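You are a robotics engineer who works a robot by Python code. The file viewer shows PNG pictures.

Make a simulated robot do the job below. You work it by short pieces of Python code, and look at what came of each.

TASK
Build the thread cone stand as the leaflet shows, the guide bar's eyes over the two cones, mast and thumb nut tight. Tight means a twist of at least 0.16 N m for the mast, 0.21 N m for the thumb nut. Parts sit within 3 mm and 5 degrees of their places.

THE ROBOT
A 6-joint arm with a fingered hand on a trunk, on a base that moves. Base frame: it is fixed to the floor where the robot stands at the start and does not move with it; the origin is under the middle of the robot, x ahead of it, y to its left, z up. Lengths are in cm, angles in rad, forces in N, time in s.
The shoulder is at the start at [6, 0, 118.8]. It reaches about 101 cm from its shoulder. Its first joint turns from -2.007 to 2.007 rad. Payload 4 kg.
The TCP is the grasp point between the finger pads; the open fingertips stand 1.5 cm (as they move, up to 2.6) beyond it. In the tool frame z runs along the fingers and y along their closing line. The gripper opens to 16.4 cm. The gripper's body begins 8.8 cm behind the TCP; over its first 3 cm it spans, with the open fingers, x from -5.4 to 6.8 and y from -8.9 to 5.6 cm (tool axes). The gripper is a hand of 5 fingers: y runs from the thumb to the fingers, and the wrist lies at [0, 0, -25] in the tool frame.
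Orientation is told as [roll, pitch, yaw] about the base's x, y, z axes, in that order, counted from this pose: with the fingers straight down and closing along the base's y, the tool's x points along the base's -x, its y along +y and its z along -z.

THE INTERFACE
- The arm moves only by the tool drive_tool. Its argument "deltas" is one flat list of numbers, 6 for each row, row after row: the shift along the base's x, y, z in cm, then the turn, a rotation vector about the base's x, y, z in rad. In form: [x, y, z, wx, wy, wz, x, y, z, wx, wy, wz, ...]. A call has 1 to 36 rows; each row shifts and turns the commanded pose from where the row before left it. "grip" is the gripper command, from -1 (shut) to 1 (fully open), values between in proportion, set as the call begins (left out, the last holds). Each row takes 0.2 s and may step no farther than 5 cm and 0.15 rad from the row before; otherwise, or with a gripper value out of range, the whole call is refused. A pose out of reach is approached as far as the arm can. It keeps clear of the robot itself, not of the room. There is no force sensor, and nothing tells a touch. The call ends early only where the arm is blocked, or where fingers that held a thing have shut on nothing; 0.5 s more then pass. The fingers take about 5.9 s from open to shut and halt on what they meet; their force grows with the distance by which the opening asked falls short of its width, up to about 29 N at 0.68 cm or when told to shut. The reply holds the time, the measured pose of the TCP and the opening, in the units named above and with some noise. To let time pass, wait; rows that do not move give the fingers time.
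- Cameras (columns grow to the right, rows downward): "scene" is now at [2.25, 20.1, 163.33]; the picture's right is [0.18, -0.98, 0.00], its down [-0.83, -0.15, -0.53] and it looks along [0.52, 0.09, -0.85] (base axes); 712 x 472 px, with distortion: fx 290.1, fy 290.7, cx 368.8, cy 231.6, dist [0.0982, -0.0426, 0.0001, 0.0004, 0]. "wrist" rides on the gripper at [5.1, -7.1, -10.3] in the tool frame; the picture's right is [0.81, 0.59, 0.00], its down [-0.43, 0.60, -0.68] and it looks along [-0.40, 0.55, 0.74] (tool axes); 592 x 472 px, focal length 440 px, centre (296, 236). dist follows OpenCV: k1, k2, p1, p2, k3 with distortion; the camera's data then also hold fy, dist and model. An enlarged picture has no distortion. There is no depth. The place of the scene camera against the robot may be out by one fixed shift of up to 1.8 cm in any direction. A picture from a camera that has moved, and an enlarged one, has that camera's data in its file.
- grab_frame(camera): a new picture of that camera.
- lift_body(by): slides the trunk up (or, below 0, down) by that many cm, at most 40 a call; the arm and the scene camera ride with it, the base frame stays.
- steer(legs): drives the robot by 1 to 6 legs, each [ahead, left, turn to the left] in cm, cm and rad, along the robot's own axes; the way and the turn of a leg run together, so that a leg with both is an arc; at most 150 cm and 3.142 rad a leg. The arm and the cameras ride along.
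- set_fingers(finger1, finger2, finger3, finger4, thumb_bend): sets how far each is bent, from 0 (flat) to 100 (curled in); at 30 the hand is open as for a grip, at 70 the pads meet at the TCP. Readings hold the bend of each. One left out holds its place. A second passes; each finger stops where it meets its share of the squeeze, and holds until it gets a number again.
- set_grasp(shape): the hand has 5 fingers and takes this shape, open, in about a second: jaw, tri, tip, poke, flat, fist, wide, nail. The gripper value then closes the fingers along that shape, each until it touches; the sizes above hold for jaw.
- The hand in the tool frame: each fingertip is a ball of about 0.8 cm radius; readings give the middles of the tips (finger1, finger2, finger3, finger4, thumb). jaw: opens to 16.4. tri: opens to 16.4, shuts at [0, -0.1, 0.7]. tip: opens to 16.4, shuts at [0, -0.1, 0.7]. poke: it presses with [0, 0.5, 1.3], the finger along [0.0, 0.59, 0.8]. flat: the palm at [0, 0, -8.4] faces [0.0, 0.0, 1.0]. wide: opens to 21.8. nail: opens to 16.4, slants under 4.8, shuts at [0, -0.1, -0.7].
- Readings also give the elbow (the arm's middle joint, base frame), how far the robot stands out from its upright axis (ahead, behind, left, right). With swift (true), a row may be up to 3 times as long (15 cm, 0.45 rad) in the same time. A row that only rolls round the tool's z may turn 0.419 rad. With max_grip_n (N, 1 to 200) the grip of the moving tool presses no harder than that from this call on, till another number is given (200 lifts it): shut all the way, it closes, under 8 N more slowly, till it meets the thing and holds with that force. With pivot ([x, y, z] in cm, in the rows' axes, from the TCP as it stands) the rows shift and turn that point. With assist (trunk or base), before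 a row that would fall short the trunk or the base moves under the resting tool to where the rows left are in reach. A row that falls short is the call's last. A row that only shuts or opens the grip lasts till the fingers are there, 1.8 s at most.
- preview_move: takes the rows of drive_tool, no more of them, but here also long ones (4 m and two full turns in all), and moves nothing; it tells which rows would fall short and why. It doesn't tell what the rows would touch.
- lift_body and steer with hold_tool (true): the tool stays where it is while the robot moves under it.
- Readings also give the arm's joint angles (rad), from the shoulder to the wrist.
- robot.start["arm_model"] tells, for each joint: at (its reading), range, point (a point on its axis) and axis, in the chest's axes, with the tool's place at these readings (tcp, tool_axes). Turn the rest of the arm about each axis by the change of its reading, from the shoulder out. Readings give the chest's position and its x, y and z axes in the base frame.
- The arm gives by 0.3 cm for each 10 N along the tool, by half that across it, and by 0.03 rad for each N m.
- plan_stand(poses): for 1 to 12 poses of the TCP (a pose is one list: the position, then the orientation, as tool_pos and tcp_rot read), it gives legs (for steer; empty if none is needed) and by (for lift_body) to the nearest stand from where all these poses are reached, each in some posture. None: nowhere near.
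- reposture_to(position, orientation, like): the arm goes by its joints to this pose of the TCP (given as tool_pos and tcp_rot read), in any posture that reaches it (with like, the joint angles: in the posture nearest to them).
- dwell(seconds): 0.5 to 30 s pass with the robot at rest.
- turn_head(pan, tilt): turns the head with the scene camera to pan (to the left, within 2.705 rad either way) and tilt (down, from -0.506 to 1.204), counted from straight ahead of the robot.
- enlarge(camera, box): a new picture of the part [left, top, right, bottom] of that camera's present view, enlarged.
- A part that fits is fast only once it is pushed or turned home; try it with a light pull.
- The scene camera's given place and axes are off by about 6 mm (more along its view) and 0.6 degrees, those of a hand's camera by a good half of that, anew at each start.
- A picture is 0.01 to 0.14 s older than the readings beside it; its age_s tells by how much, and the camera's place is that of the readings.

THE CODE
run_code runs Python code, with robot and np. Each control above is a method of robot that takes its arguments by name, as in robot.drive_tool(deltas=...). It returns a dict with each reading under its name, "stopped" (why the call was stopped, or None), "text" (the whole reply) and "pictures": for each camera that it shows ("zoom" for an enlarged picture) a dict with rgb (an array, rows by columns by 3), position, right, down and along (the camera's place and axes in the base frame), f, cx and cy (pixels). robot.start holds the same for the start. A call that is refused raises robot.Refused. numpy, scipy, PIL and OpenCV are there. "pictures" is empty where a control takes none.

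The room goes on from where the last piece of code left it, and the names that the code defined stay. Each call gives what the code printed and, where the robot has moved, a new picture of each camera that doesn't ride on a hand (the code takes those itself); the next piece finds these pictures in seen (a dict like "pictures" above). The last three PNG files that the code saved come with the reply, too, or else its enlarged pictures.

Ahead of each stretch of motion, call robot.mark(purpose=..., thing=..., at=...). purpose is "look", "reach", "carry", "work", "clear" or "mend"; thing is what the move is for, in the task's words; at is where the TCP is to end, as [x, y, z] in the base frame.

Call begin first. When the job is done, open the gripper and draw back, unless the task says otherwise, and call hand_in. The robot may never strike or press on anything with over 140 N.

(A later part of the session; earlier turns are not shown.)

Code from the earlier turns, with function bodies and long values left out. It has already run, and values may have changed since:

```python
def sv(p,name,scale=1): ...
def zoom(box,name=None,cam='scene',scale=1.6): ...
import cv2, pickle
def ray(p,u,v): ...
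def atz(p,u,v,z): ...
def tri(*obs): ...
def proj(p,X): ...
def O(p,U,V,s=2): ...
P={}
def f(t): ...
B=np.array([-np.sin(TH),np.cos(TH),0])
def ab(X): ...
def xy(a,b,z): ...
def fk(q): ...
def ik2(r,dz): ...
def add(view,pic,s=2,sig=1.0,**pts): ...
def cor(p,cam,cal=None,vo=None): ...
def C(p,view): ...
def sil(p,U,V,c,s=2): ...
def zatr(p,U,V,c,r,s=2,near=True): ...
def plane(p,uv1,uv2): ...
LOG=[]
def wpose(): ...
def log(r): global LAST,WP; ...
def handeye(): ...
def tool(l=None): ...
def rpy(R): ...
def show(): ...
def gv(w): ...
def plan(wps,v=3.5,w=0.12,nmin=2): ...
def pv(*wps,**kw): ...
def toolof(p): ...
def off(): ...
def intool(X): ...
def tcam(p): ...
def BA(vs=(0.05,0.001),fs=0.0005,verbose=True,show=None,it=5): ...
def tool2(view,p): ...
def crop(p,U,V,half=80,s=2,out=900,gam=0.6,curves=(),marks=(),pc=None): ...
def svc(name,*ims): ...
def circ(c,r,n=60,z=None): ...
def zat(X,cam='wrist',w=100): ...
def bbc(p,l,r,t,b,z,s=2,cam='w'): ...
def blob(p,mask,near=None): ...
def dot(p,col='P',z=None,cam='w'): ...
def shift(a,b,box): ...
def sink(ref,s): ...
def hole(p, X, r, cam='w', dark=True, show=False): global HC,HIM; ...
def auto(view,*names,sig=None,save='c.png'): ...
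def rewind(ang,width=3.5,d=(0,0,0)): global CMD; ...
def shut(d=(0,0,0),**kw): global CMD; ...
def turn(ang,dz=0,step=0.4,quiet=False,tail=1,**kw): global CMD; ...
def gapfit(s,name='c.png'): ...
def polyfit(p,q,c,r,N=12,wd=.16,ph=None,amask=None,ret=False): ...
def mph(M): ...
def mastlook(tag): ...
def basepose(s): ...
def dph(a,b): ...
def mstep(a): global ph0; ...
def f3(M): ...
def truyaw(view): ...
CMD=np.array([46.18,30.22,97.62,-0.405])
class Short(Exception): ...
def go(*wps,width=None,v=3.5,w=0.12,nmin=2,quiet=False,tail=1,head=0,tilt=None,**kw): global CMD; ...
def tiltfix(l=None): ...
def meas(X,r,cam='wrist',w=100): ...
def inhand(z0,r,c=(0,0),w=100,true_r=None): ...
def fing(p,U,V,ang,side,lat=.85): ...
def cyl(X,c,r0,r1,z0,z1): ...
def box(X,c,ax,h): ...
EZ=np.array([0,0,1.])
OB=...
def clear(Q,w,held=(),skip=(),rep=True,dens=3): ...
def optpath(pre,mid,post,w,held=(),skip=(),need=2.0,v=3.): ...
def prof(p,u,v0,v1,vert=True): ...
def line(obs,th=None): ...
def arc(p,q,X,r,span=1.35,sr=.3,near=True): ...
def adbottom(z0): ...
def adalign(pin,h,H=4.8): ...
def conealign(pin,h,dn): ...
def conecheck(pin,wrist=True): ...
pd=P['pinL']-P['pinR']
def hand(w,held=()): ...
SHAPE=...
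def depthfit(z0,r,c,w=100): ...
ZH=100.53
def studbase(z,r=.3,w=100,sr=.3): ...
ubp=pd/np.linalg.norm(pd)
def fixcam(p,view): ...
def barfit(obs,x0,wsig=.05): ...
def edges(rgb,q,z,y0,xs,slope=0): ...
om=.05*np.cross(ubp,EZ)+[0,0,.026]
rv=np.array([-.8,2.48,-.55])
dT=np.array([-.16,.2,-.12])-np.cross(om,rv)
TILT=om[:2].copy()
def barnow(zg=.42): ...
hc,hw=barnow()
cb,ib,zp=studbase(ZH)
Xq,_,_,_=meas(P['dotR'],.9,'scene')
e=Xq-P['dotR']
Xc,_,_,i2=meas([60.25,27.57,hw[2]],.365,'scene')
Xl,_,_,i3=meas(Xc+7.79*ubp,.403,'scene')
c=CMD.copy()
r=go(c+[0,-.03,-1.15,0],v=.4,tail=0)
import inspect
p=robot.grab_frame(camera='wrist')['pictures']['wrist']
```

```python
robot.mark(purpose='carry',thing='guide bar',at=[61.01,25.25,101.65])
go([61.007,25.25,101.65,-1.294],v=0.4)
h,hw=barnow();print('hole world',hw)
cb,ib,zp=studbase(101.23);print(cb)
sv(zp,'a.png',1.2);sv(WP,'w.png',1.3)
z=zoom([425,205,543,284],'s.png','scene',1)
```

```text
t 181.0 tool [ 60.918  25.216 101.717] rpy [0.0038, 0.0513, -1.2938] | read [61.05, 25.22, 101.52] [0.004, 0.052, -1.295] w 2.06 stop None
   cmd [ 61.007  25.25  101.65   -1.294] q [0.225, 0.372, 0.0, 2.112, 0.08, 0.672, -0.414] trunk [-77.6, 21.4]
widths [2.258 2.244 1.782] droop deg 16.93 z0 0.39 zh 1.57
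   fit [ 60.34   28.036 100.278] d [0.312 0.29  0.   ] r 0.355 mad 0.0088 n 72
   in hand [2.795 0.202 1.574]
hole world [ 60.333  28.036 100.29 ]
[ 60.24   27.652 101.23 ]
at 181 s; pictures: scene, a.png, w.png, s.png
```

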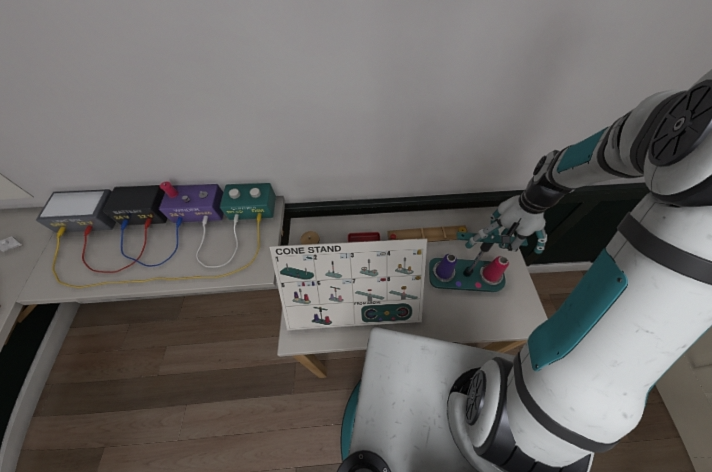

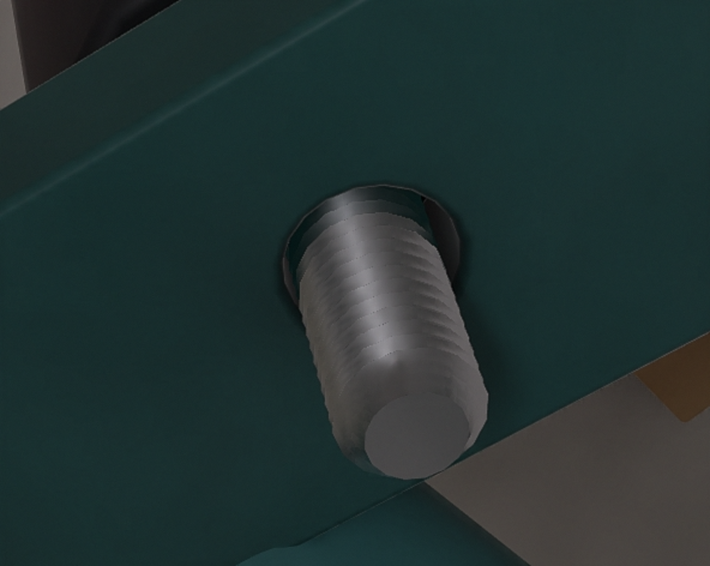

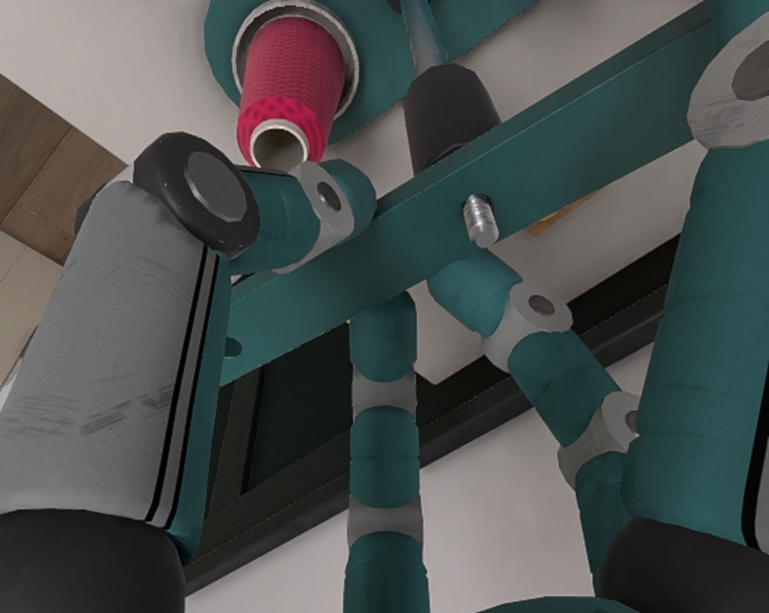

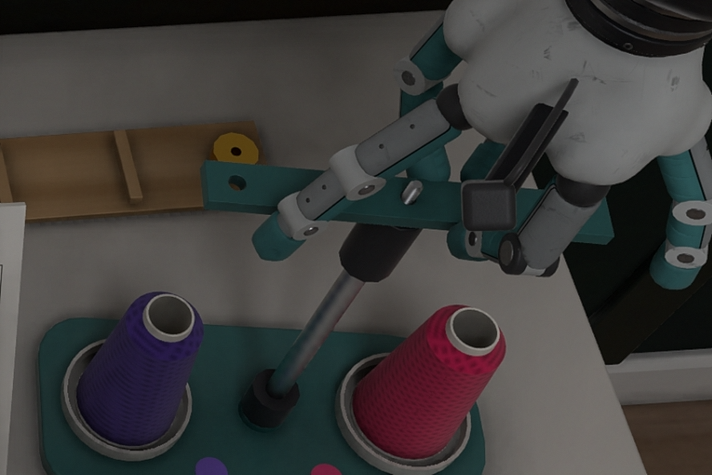

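```python
c0=np.r_[P['mtop2'][:2],101.23]
u3=np.r_[ubp[:2],0]
X,z,uv,im=meas(c0+7.79*u3,.403,'scene');print('left eye',X, 'perp',np.cross(u3,X-c0)[2],'along',u3@(X-c0))
zs=zoom([440,218,535,281],None,'scene');q=cor(zs,'s')
n3=np.cross([0,0,1],u3)
img=cv2.resize(zs['rgb'],None,fx=2,fy=2,interpolation=cv2.INTER_CUBIC)
img=np.clip(img.astype(float)*2,0,255).astype(np.uint8)
for zz in (101.23,100.53):
    C=np.array([c0+sx*9.175*u3+sy*1.075*n3 for sx,sy in((1,1),(1,-1),(-1,-1),(-1,1))]);C[:,2]=zz
    cv2.polylines(img,[np.round(proj(q,C)*2*16).astype(np.int32)],True,(255,255,0),1,cv2.LINE_AA,4)
from PIL import Image
Image.fromarray(img).save('a.png')
q=cor(WP,'w');img=cv2.resize(WP['rgb'],None,fx=2,fy=2,interpolation=cv2.INTER_CUBIC);img=np.clip(img.astype(float)*1.6,0,255).astype(np.uint8)
for zz in (101.23,100.53):
    C=np.array([c0+sx*9.175*u3+sy*1.075*n3 for sx,sy in((1,1),(1,-1),(-1,-1),(-1,1))]);C[:,2]=zz
    cv2.polylines(img,[np.round(proj(q,C)*2*16).astype(np.int32)],True,(255,255,0),1,cv2.LINE_AA,4)
Image.fromarray(img).save('b.png')
z=zoom([290,40,440,160],None,'wrist');Image.fromarray(np.clip(z['rgb'].astype(float)*2.5,0,255).astype(np.uint8)).resize((1000,800)).save('c.png')
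```

```text
fit [ 58.567  35.02  101.23 ] d [ 0.398 -0.071  0.   ] r 0.401 mad 0.004 n 72
left eye [ 58.567  35.02  101.23 ] perp -0.3643112400679813 along 7.614996837131912
at 181 s; pictures: a.png, b.png, c.png
```

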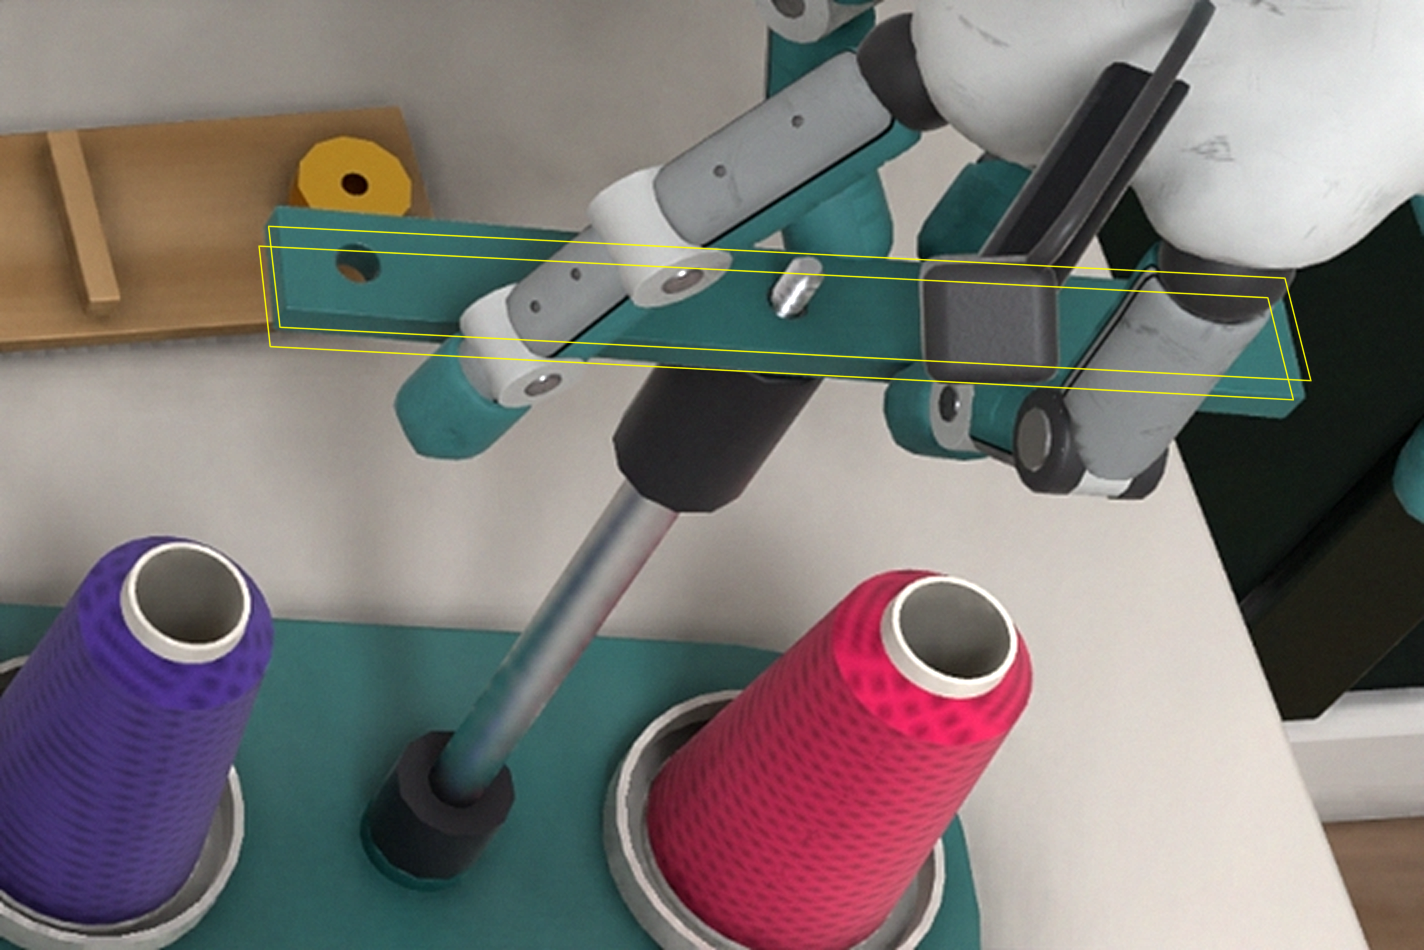

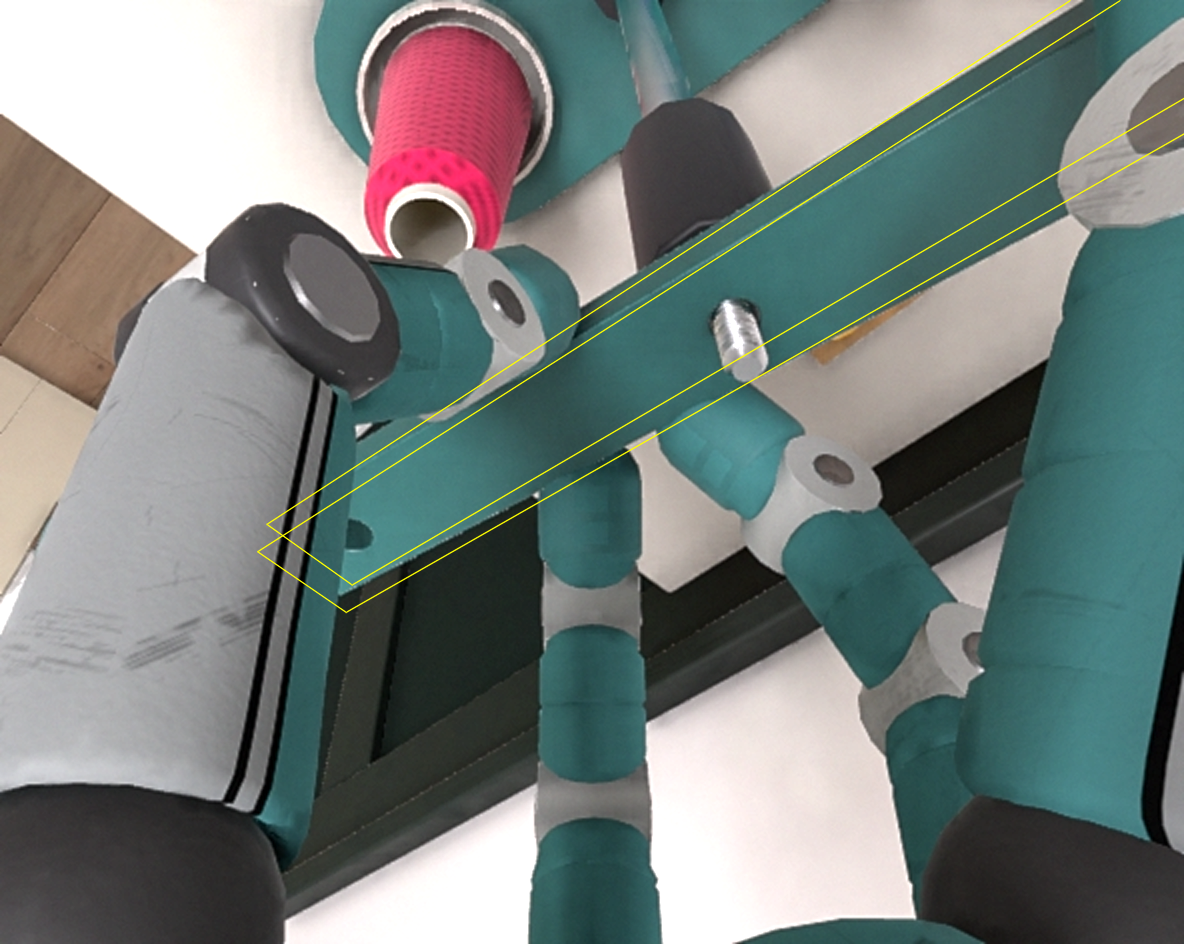

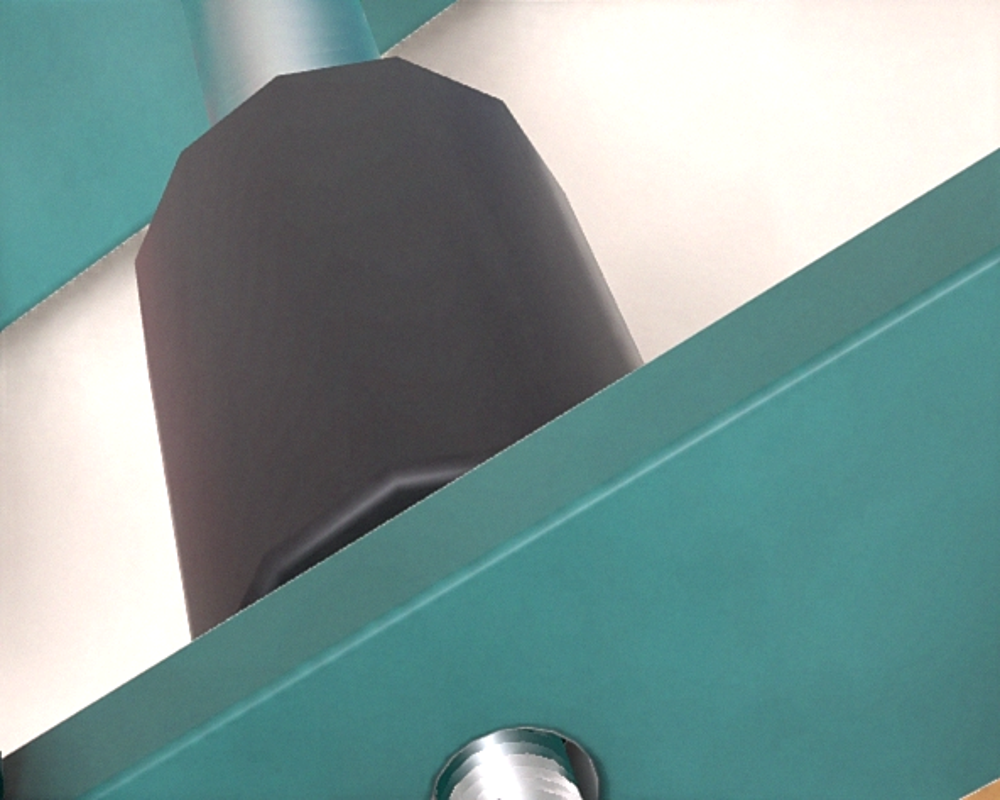

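```python
robot.mark(purpose='clear',thing='guide bar',at=[61.0,25.25,101.7])
r=robot.drive_tool(deltas=[0,0,0.06,0,0,0]+[0]*6*4,grip=gv(4.2));CMD=CMD+[0,0,.06,0];log(r);show()
def barover(names=('a.png','b.png'),wr=True):
    zs=zoom([440,218,535,281],None,'scene')
    for p,k,g,nm in ((zs,'s',2,names[0]),(WP,'w',1.6,names[1]))[:1+wr]:
        q=cor(p,k);img=cv2.resize(p['rgb'],None,fx=2,fy=2,interpolation=cv2.INTER_CUBIC);img=np.clip(img.astype(float)*g,0,255).astype(np.uint8)
        for zz in (101.23,100.53):
            C=np.array([c0+sx*9.175*u3+sy*1.075*n3 for sx,sy in((1,1),(1,-1),(-1,-1),(-1,1))]);C[:,2]=zz
            cv2.polylines(img,[np.round(proj(q,C)*2*16).astype(np.int32)],True,(255,255,0),1,cv2.LINE_AA,4)
        Image.fromarray(img).save(nm)
barover()
X,z,uv,im=meas(c0+7.79*u3,.403,'scene');print('left eye',X, 'perp',np.cross(u3,X-c0)[2],'along',u3@(X-c0))
```

```text
t 183.2 tool [ 60.904  25.234 101.73 ] rpy [0.0041, 0.0512, -1.2928] | read [61.03, 25.25, 101.54] [0.003, 0.05, -1.294] w 4.37 stop None
   cmd [ 61.007  25.25  101.71   -1.294] q [0.225, 0.372, 0.0, 2.112, 0.08, 0.672, -0.414] trunk [-77.6, 21.4]
   fit [ 58.368  35.167 101.23 ] d [0.199 0.075 0.   ] r 0.402 mad 0.0039 n 72
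left eye [ 58.368  35.167 101.23 ] perp -0.2118428234855183 along 7.809242916528413
at 183 s; pictures: scene, a.png, b.png
```

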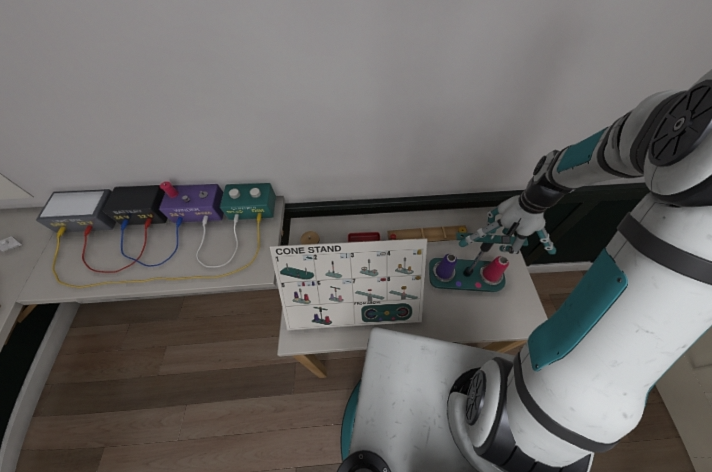

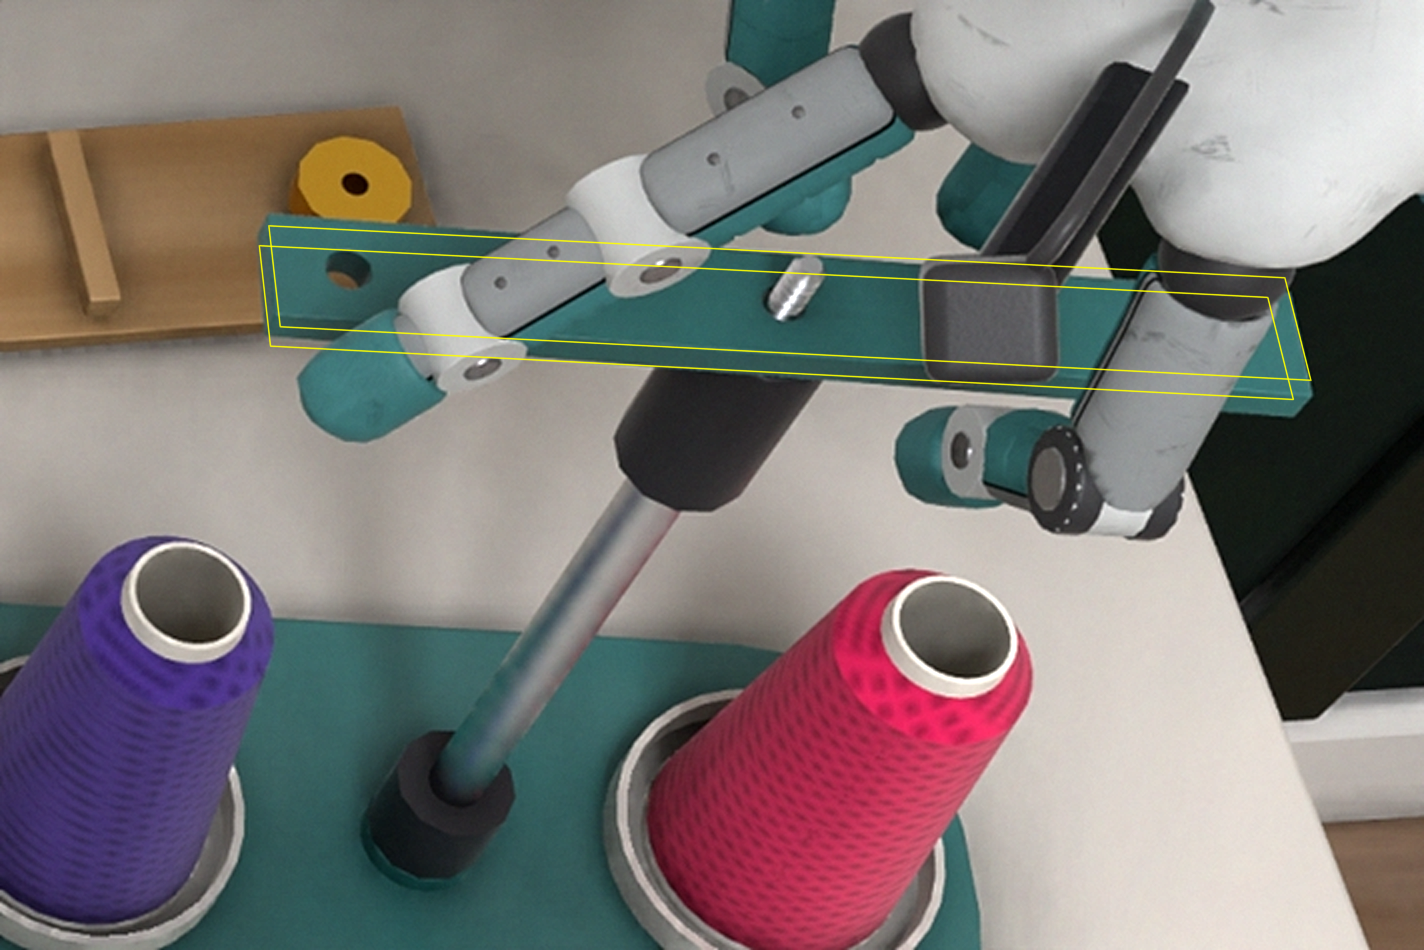

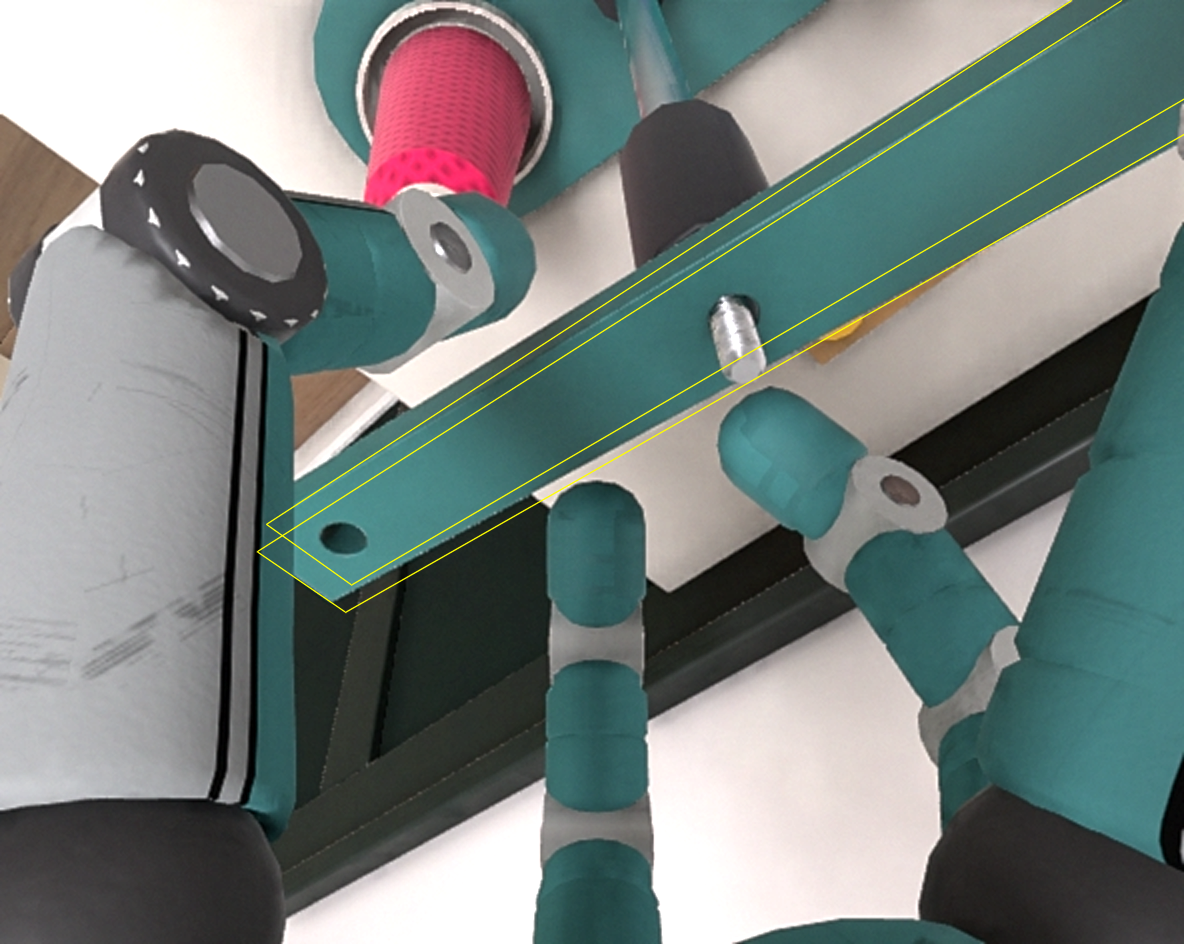

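```python
X,z,uv,im=meas(c0-7.79*u3+[-.2,-.05,0],.403,'wrist');print('right eye',X, 'perp',np.cross(u3,X-c0)[2],'along',u3@(X-c0))
OB['barp']=lambda X:box(X,c0-[0,0,.35],[u3,n3,[0,0,1]],np.array([9.2,1.1,.35]))
OB['tstud']=lambda X:cyl(X,c0,.3,.3,101.2,102.55)
W=np.array(P['washer'],float);print(W)
for y in (0.1,0.2,0.26,0.33,0.4,0.47,0.54,0.6):
    print(y,end=' ');clear(np.array([[*W[:2],90,y],[*W[:2],78.2,y]]),4.2,dens=12)
zs=zat(W,'scene');sv(zs,'a.png',1.6)
```

```text
fit [ 61.985  20.039 101.23 ] d [-0.143  0.012  0.   ] r 0.41 mad 0.0039 n 72
right eye [ 61.985  20.039 101.23 ] perp 0.34052314737623757 along -7.7348193146763
[66.069 55.482 77.793]
0.1 clear: {'rail': (2.12, 0.8), 'bin': (0.28, 1.0)} rows 1
0.2 clear: {'rail': (1.49, 0.8), 'bin': (0.41, 1.0)} rows 1
0.26 clear: {'wall': (3.35, 0.0), 'rail': (1.15, 0.8), 'bin': (0.51, 1.0)} rows 1
0.33 clear: {'wall': (3.01, 0.0), 'rail': (0.81, 0.8), 'bin': (0.64, 1.0)} rows 1
0.4 clear: {'wall': (2.73, 0.0), 'rail': (0.53, 0.8), 'bin': (0.79, 1.0)} rows 1
0.47 clear: {'wall': (2.5, 0.0), 'rail': (0.3, 0.8), 'bin': (0.64, 1.0)} rows 1
0.54 clear: {'wall': (2.33, 0.0), 'rail': (0.13, 0.8), 'bin': (0.51, 1.0)} rows 1
0.6 clear: {'wall': (2.23, 0.0), 'rail': (0.03, 0.8), 'bin': (0.41, 1.0)} rows 1
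at 183 s; pictures: a.png
```

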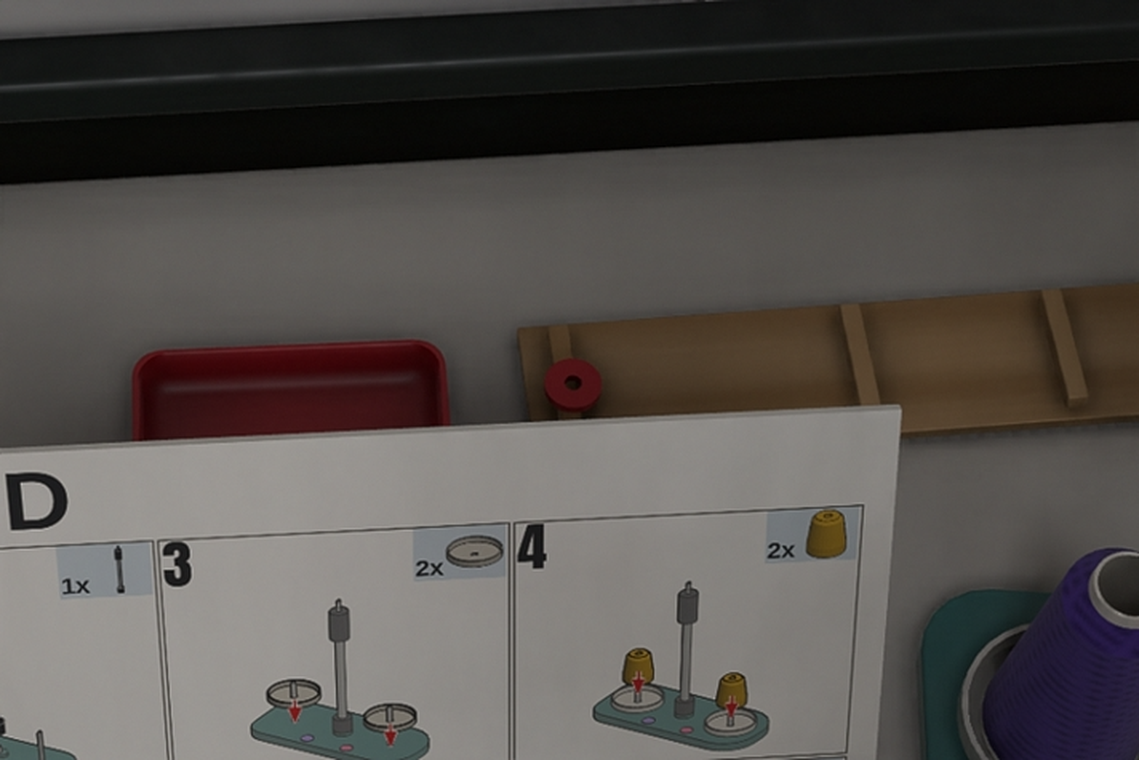

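```python
for w_ in (3.0,3.4):
  for y in (0.26,0.3,0.35,-2.65,-2.75,-2.85):
    print(w_,y,end=' ');clear(np.array([[*W[:2],90,y],[*W[:2],78.2,y]]),w_,dens=12)
print(ab(CMD[:3]),ab(c0))
wps=[[*CMD[:2],105.2,-1.294],[*xy(71,2.5,107),-1.1],[*xy(79.5,13,104),-.45],[*xy(82.3,23,92),.2],[*W[:2],81.5,.30]]
rows,Q=plan(wps);print(np.round(Q,2));clear(Q,4.2)
rows[:,3:5]-=np.array(TILT)[:2]/len(rows)
print(robot.preview_move(deltas=np.round(rows,5).ravel().tolist())['text'])
```

```text
3.0 0.26 clear: {'wall': (3.35, 0.0), 'rail': (1.15, 0.8), 'bin': (0.95, 1.0)} rows 1
3.0 0.3 clear: {'wall': (3.15, 0.0), 'rail': (0.95, 0.8), 'bin': (1.01, 1.0)} rows 1
3.0 0.35 clear: {'wall': (2.93, 0.0), 'rail': (0.73, 0.8), 'bin': (1.1, 1.0)} rows 1
3.0 -2.65 clear: {'wall': (3.12, 0.0), 'rail': (0.92, 0.8), 'bin': (0.57, 1.0)} rows 1
3.0 -2.75 clear: {'wall': (2.7, 0.0), 'rail': (0.5, 0.8), 'bin': (0.55, 1.0)} rows 1
3.0 -2.85 clear: {'wall': (2.4, 0.0), 'rail': (0.2, 0.8), 'bin': (0.57, 1.0)} rows 1
3.4 0.26 clear: {'wall': (3.35, 0.0), 'rail': (1.15, 0.8), 'bin': (0.8, 1.0)} rows 1
3.4 0.3 clear: {'wall': (3.15, 0.0), 'rail': (0.95, 0.8), 'bin': (0.87, 1.0)} rows 1
3.4 0.35 clear: {'wall': (2.93, 0.0), 'rail': (0.73, 0.8), 'bin': (0.96, 1.0)} rows 1
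3.4 -2.65 clear: {'wall': (3.12, 0.0), 'rail': (0.92, 0.8), 'bin': (0.41, 1.0)} rows 1
3.4 -2.75 clear: {'wall': (2.7, 0.0), 'rail': (0.5, 0.8), 'bin': (0.4, 1.0)} rows 1
3.4 -2.85 clear: {'wall': (2.4, 0.0), 'rail': (0.2, 0.8), 'bin': (0.41, 1.0)} rows 1
[ 66.024  -0.479 101.71 ] [ 66.234   1.966 101.23 ]
[[ 61.01  25.25 101.71  -1.29]
 [ 61.01  25.25 102.58  -1.29]
 [ 61.01  25.25 104.69  -1.29]
 [ 62.54  27.11 106.49  -1.22]
 [ 64.36  29.78 107.    -1.11]
 [ 65.43  32.3  106.88  -0.99]
 [ 66.38  34.72 106.54  -0.88]
 [ 67.16  37.05 106.01  -0.76]
 [ 67.75  39.29 105.35  -0.65]
 [ 68.1   41.44 104.59  -0.53]
 [ 68.17  43.49 103.73  -0.42]
 [ 68.08  45.37 102.54  -0.3 ]
 [ 67.9   47.15 101.01  -0.19]
 [ 67.68  48.89  99.16  -0.07]
 [ 67.4   50.62  96.88   0.04]
 [ 67.07  52.31  94.05   0.15]
 [ 66.77  53.58  90.96   0.22]
 [ 66.51  54.49  87.74   0.26]
 [ 66.27  55.13  84.45   0.29]
 [ 66.13  55.4   82.36   0.3 ]
 [ 66.07  55.48  81.5    0.3 ]]
clear: {'rod': (1.07, 0.0), 'head': (0.46, 0.0), 'leaf': (1.34, 12.0), 'wall': (3.13, 19.0), 'rail': (1.31, 20.0), 'bin': (2.73, 20.0), 'barp': (0.46, 0.0), 'tstud': (1.37, 0.3)} rows 20
every row is in reach
fingertips at the last pose, as now bent (base frame): [[56.3, 48.7, 82.9], [63.7, 57.2, 80.8], [66.9, 58.1, 80.8], [77.9, 55.3, 82.4], [66.8, 52.7, 81.0]]
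at 183 s; pictures: scene
```

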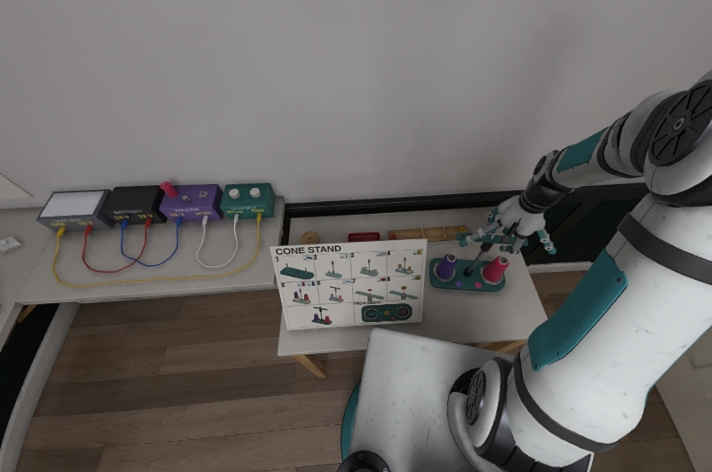

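```python
wps=[[*CMD[:2],105.2,-1.294],[*xy(72,2.0,107),-1.1],[*xy(81.5,12,104.5),-.45],[*xy(83.1,22.5,93),.15],[*W[:2],81.0,.30]]
rows,Q=plan(wps);o=clear(Q,3.6)
assert o['leaf'].min()>2.3
robot.mark(purpose='reach',thing='washer',at=[*W[:2],78.2])
go(*wps,width=3.6,tilt=-np.array(TILT))
X,z,uv,im=meas([*W[:2],77.77],.325,'wrist');sv(z,'a.png',1.2);sv(WP,'w.png',1.5)
X2,z,uv,im=meas(X,1.1,'wrist',130)
print(intool(X),intool(X2))
```

```text
clear: {'rod': (0.9, 0.0), 'head': (0.3, 0.0), 'leaf': (3.13, 12.3), 'wall': (2.95, 17.0), 'rail': (1.08, 20.0), 'bin': (2.63, 20.0), 'barp': (0.22, 0.0), 'tstud': (1.2, 0.3)} rows 20
t 187.8 tool [65.961 55.584 80.937] rpy [-0.0274, 0.0245, 0.2994] | read [66.0, 55.47, 80.9] [-0.027, 0.024, 0.297] w 3.65 stop None
   cmd [66.069 55.482 81.     0.3  ] q [-0.382, 1.065, 0.0, 1.527, -0.038, 0.578, -1.304] trunk [-77.6, 21.4]
   fit [65.995 55.653 77.77 ] d [-0.073  0.171  0.   ] r 0.332 mad 0.0013 n 72
   fit [65.992 55.653 77.77 ] d [-0.003 -0.     0.   ] r 1.102 mad 0.0027 n 72
[-0.131  0.143  3.162] [-0.128  0.144  3.162]
at 188 s; pictures: scene, a.png, w.png
```

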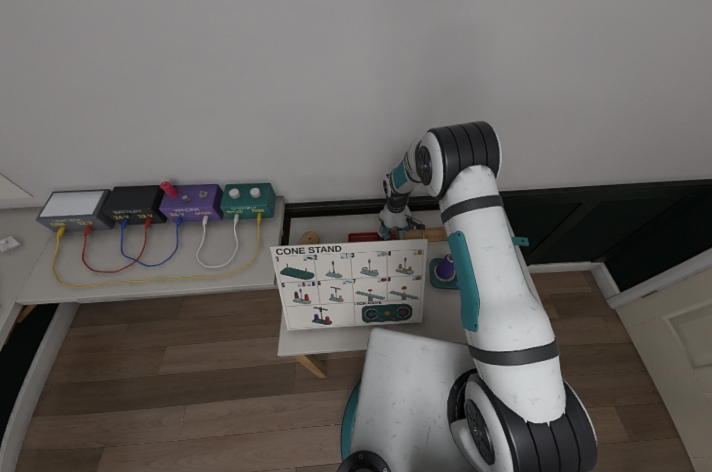

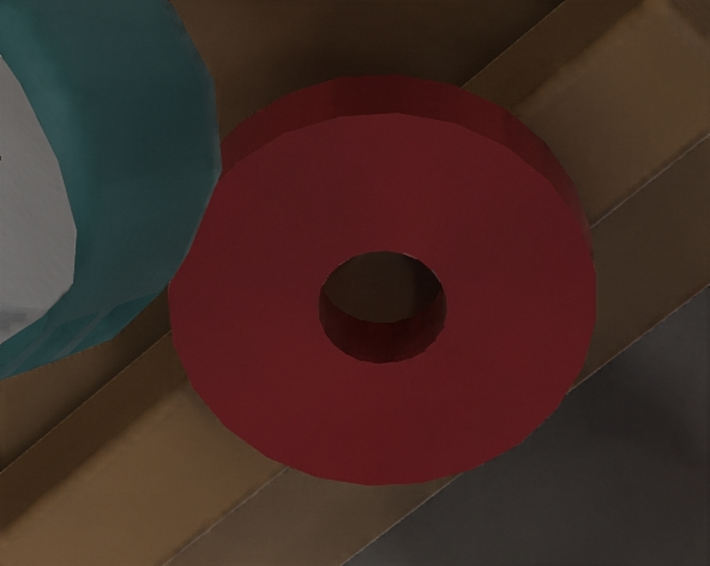

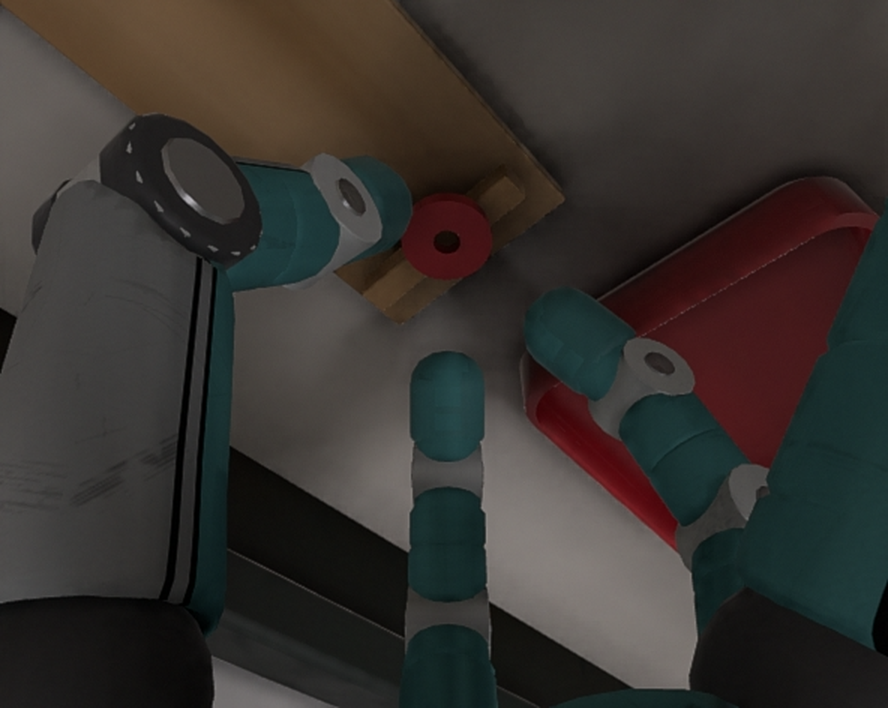

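```python
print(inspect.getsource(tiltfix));print(tiltfix())
r=LOG[-1];print(type(r), list(r.keys()) if isinstance(r,dict) else None)
print(r['fingertips'] if isinstance(r,dict) and 'fingertips' in r else None)
X,z,uv,im=meas([*X[:2],77.77],.325,'wrist');print(X,tool()[0])
z=zat(X,'wrist',180);q=cor(z,'w');img=np.clip(cv2.resize(z['rgb'],None,fx=2,fy=2,interpolation=cv2.INTER_CUBIC).astype(float)*2.2,0,255).astype(np.uint8)
a0,b0,_=ab(X)
for zz in (77.37,76.58):
    C=np.array([xy(a0+sa*2.6,b0+sb*.325,zz) for sa,sb in((1,1),(1,-1),(-1,-1),(-1,1))])
    cv2.polylines(img,[np.round(proj(q,C)*2*16).astype(np.int32)],True,(0,255,255) if zz>77 else (0,0,255),1,cv2.LINE_AA,4)
t=np.linspace(0,6.283,60)
for zz in (77.77,77.37):
    C=np.c_[X[0]+1.1*np.cos(t),X[1]+1.1*np.sin(t),zz+0*t];cv2.polylines(img,[np.round(proj(q,C)*2*16).astype(np.int32)],True,(255,255,0),1,cv2.LINE_AA,4)
Image.fromarray(img).save('a.png')
zs=zat(X,'scene');sv(zs,'s.png',1.4)
```

```text
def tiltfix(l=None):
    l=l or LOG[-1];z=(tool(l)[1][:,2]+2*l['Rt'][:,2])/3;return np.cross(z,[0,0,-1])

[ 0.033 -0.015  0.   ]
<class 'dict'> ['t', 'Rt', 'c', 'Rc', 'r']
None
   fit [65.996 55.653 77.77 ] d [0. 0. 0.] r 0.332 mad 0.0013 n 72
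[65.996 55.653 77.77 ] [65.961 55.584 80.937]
at 188 s; pictures: a.png, s.png
```

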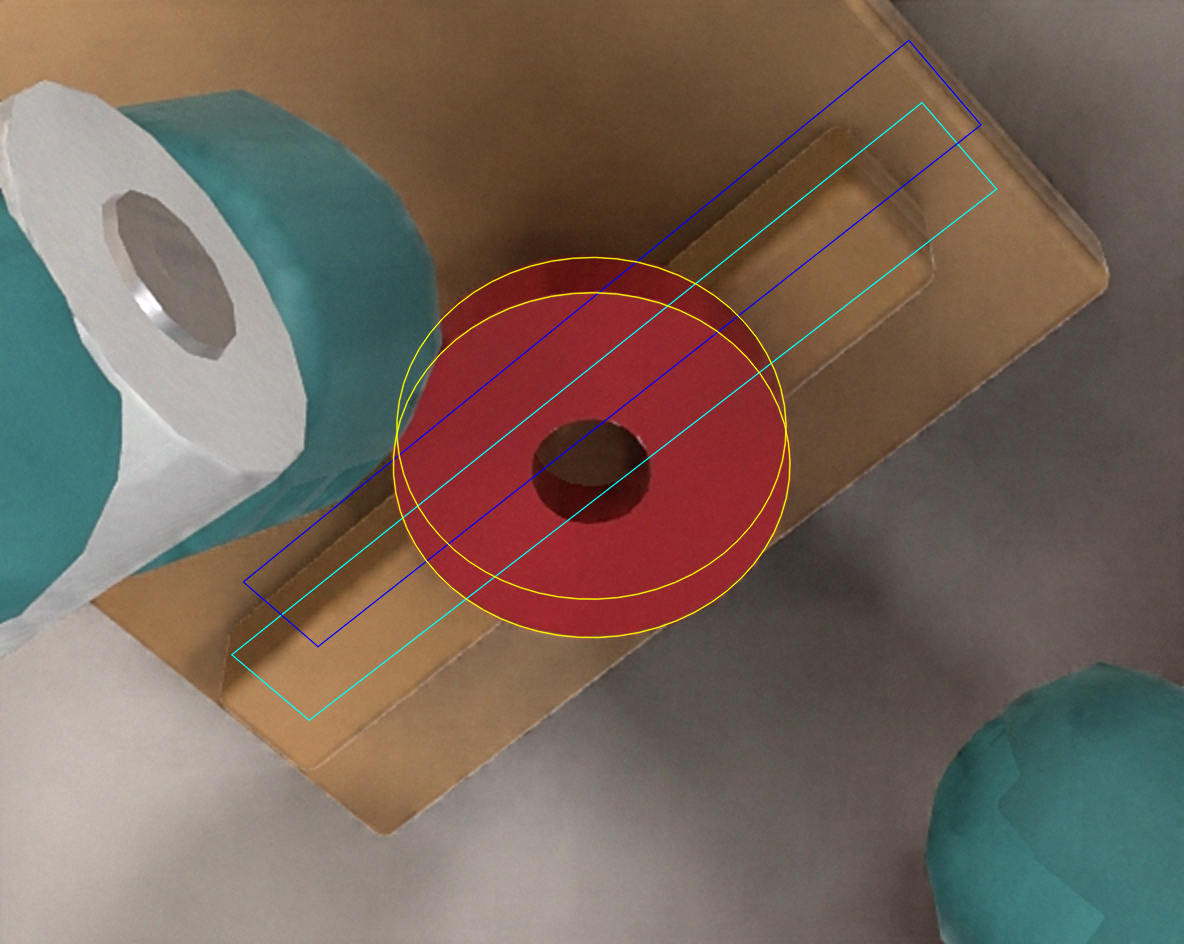

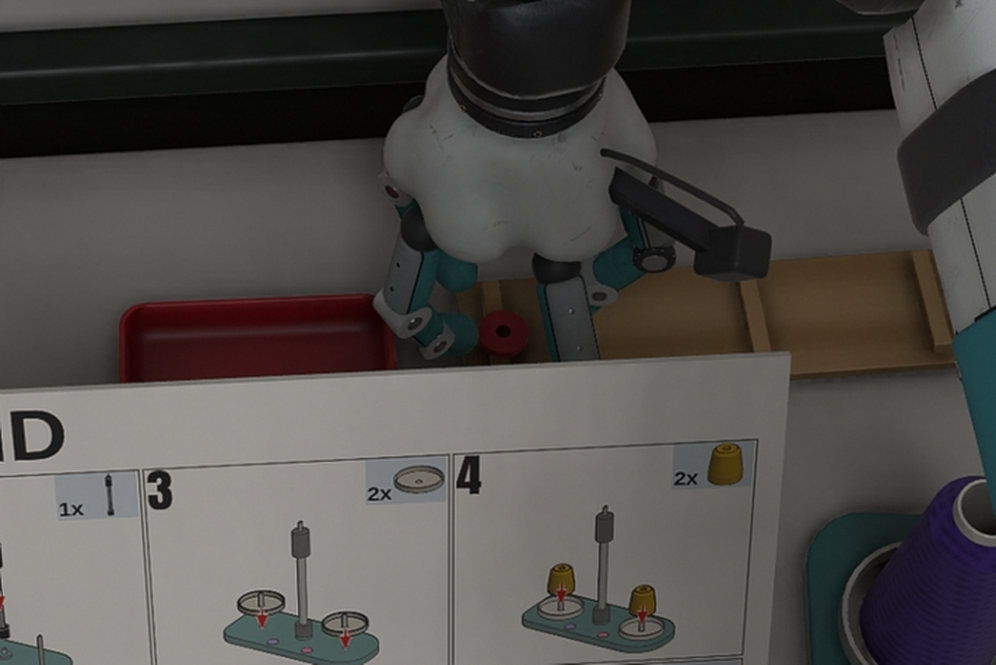

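```python
F=np.array(LOG[-1]['r']['fingertips']);print([ab(f) for f in F])
tgt=CMD[:2]+(X[:2]-tool()[0][:2])+0.08*np.array(B)[:2]
print(tgt)
clear(np.array([CMD,[*tgt,78.3,.33]]),3.6,dens=10)
go([*tgt,78.32,.33],v=1.0,tilt=tiltfix())
Xw,z,uv,im=meas([*X[:2],77.77],.325,'wrist');print(intool(Xw),Xw-tool()[0]);sv(WP,'w.png',1.5)
X2,z,uv,im=meas(Xw,1.1,'wrist',130)
F=np.array(LOG[-1]['r']['fingertips']);print([ab(f)-ab(Xw) for f in F])
zs=zat(X,'scene');sv(zs,'s.png',1.4)
```

```text
[array([ 8.995, -7.643, -1.12 ]), array([2.227, 1.263, 0.59 ]), array([-0.552,  2.523,  0.71 ]), array([-11.826,   0.914,  -1.05 ]), array([-0.949, -2.324,  0.57 ])]
[66.073 55.626]
clear: {'wall': (2.96, 1.0), 'rail': (0.76, 1.0), 'bin': (0.78, 1.0)} rows 1
t 189.2 tool [66.18  55.515 78.305] rpy [-0.0045, -0.0014, 0.326] | read [66.01, 55.55, 78.35] [-0.004, 0.001, 0.328] w 3.65 stop None
   cmd [66.073 55.626 78.32   0.33 ] q [-0.374, 1.114, 0.0, 1.52, -0.007, 0.506, -1.367] trunk [-77.6, 21.4]
   fit [66.158 55.481 77.77 ] d [ 0.162 -0.172  0.   ] r 0.329 mad 0.0012 n 72
[ 0.032 -0.022  0.536] [-0.021 -0.033 -0.535]
   fit [66.158 55.48  77.77 ] d [ 0.    -0.001  0.   ] r 1.092 mad 0.0023 n 72
[array([-73.538, -33.007, -78.89 ]), array([-80.306, -24.102, -77.18 ]), array([-83.085, -22.841, -77.06 ]), array([-94.36 , -24.451, -78.82 ]), array([-83.482, -27.688, -77.2  ])]
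at 189 s; pictures: scene, w.png, s.png
```

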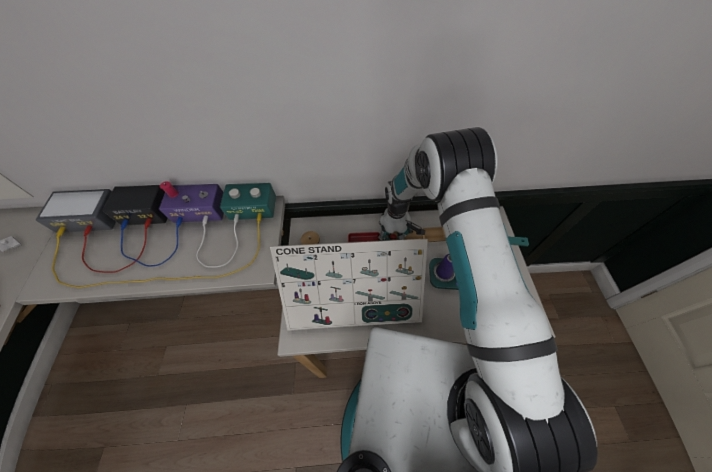

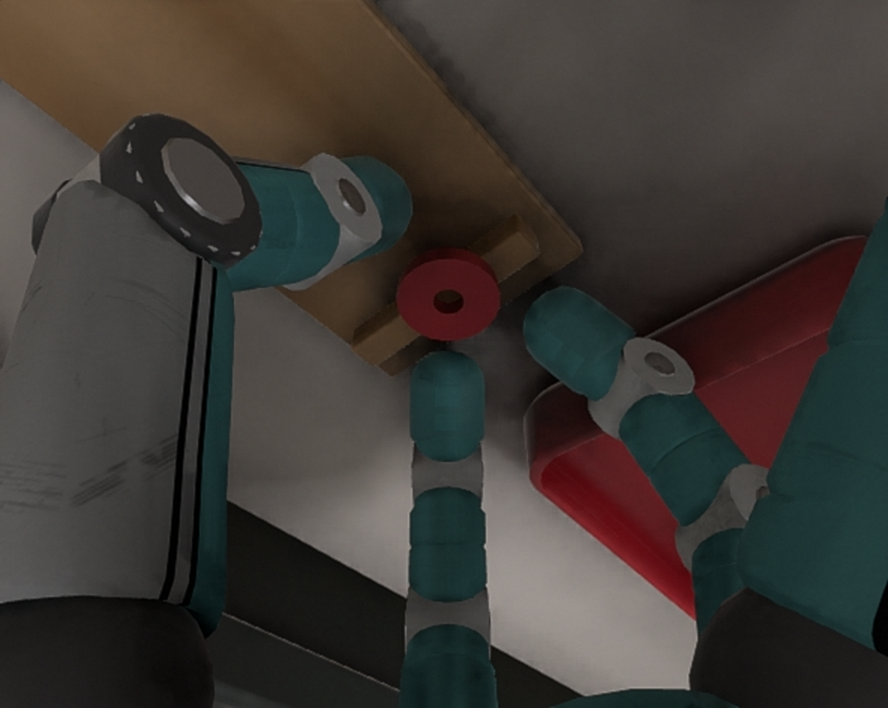

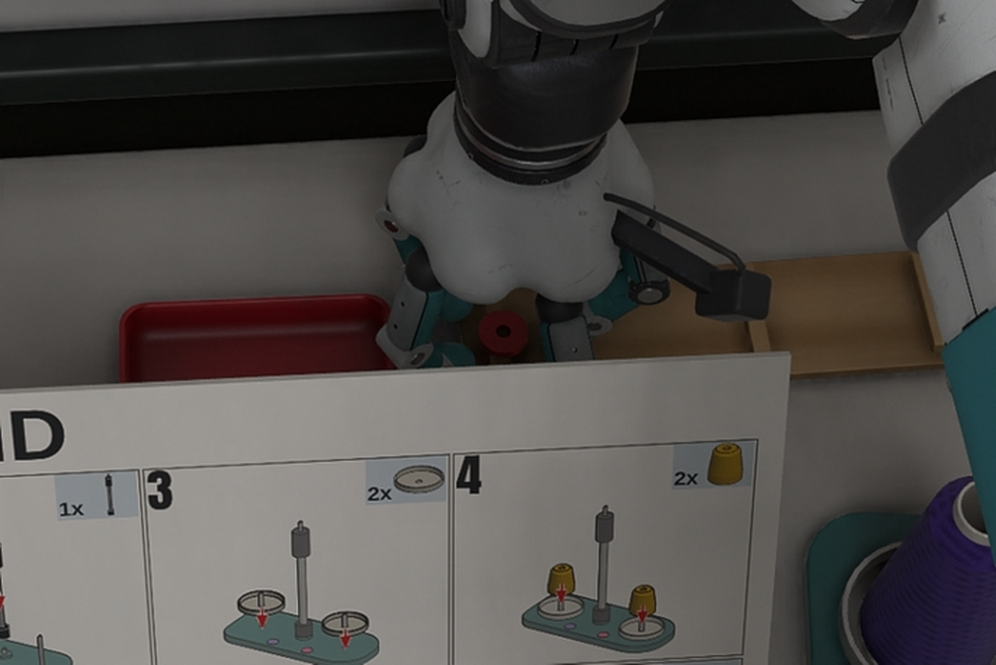

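```python
r=shut(d=(0,0,-0.1),max_grip_n=4)
print(r['text'][:400])
h=inhand(.47,.325);h2=inhand(.47,1.1,c=h[0][:2],w=130);sv(h2[1],'a.png',1.3);sv(WP,'w.png',1.5)
```

```text
t 190.7 tool [66.093 55.597 78.151] rpy [-0.0032, 0.0012, 0.3257] | read [65.98, 55.48, 78.3] [-0.004, 0.001, 0.326] w 1.76 stop None
   cmd [66.073 55.626 78.22   0.33 ] q [-0.375, 1.115, 0.0, 1.518, -0.005, 0.506, -1.367] trunk [-77.6, 21.4]
   tips [[10.68, -3.42, -0.58], [0.96, 1.41, 0.69], [-1.06, 1.32, 0.8], [-10.66, -3.58, -0.59], [0.0, -1.77, 0.8]] [-0.016 -1.208  0.224]
clock: 190.7
tool_pos: [65.98, 55.48, 78.3]
tcp_rot: [-0.004, 0.001, 0.326]
grip_width: 1.76
shape: tri
bend: [11.0, 66.0, 66.0, 11.0, 66.0]
fingertips: [[10.68, -3.42, -0.58], [0.96, 1.41, 0.69], [-1.06, 1.32, 0.8], [-10.66, -3.58, -0.59], [0.0, -1.77, 0.8]]
joint angles: [-0.375, 1.115, 0.0, 1.518, -0.005, 0.506, -1.367]
elbow: [45.79, 43.42, 136.93]
joints allow a turn about the tool's z of: [4
   fit [66.034 55.576 77.681] d [-0.059 -0.02   0.   ] r 0.332 mad 0.0014 n 72
   in hand [0.062 0.    0.47 ]
   fit [66.034 55.574 77.681] d [-0.    -0.002  0.   ] r 1.1 mad 0.0047 n 72
   in hand [ 0.063 -0.002  0.47 ]
at 191 s; pictures: scene, a.png, w.png
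```

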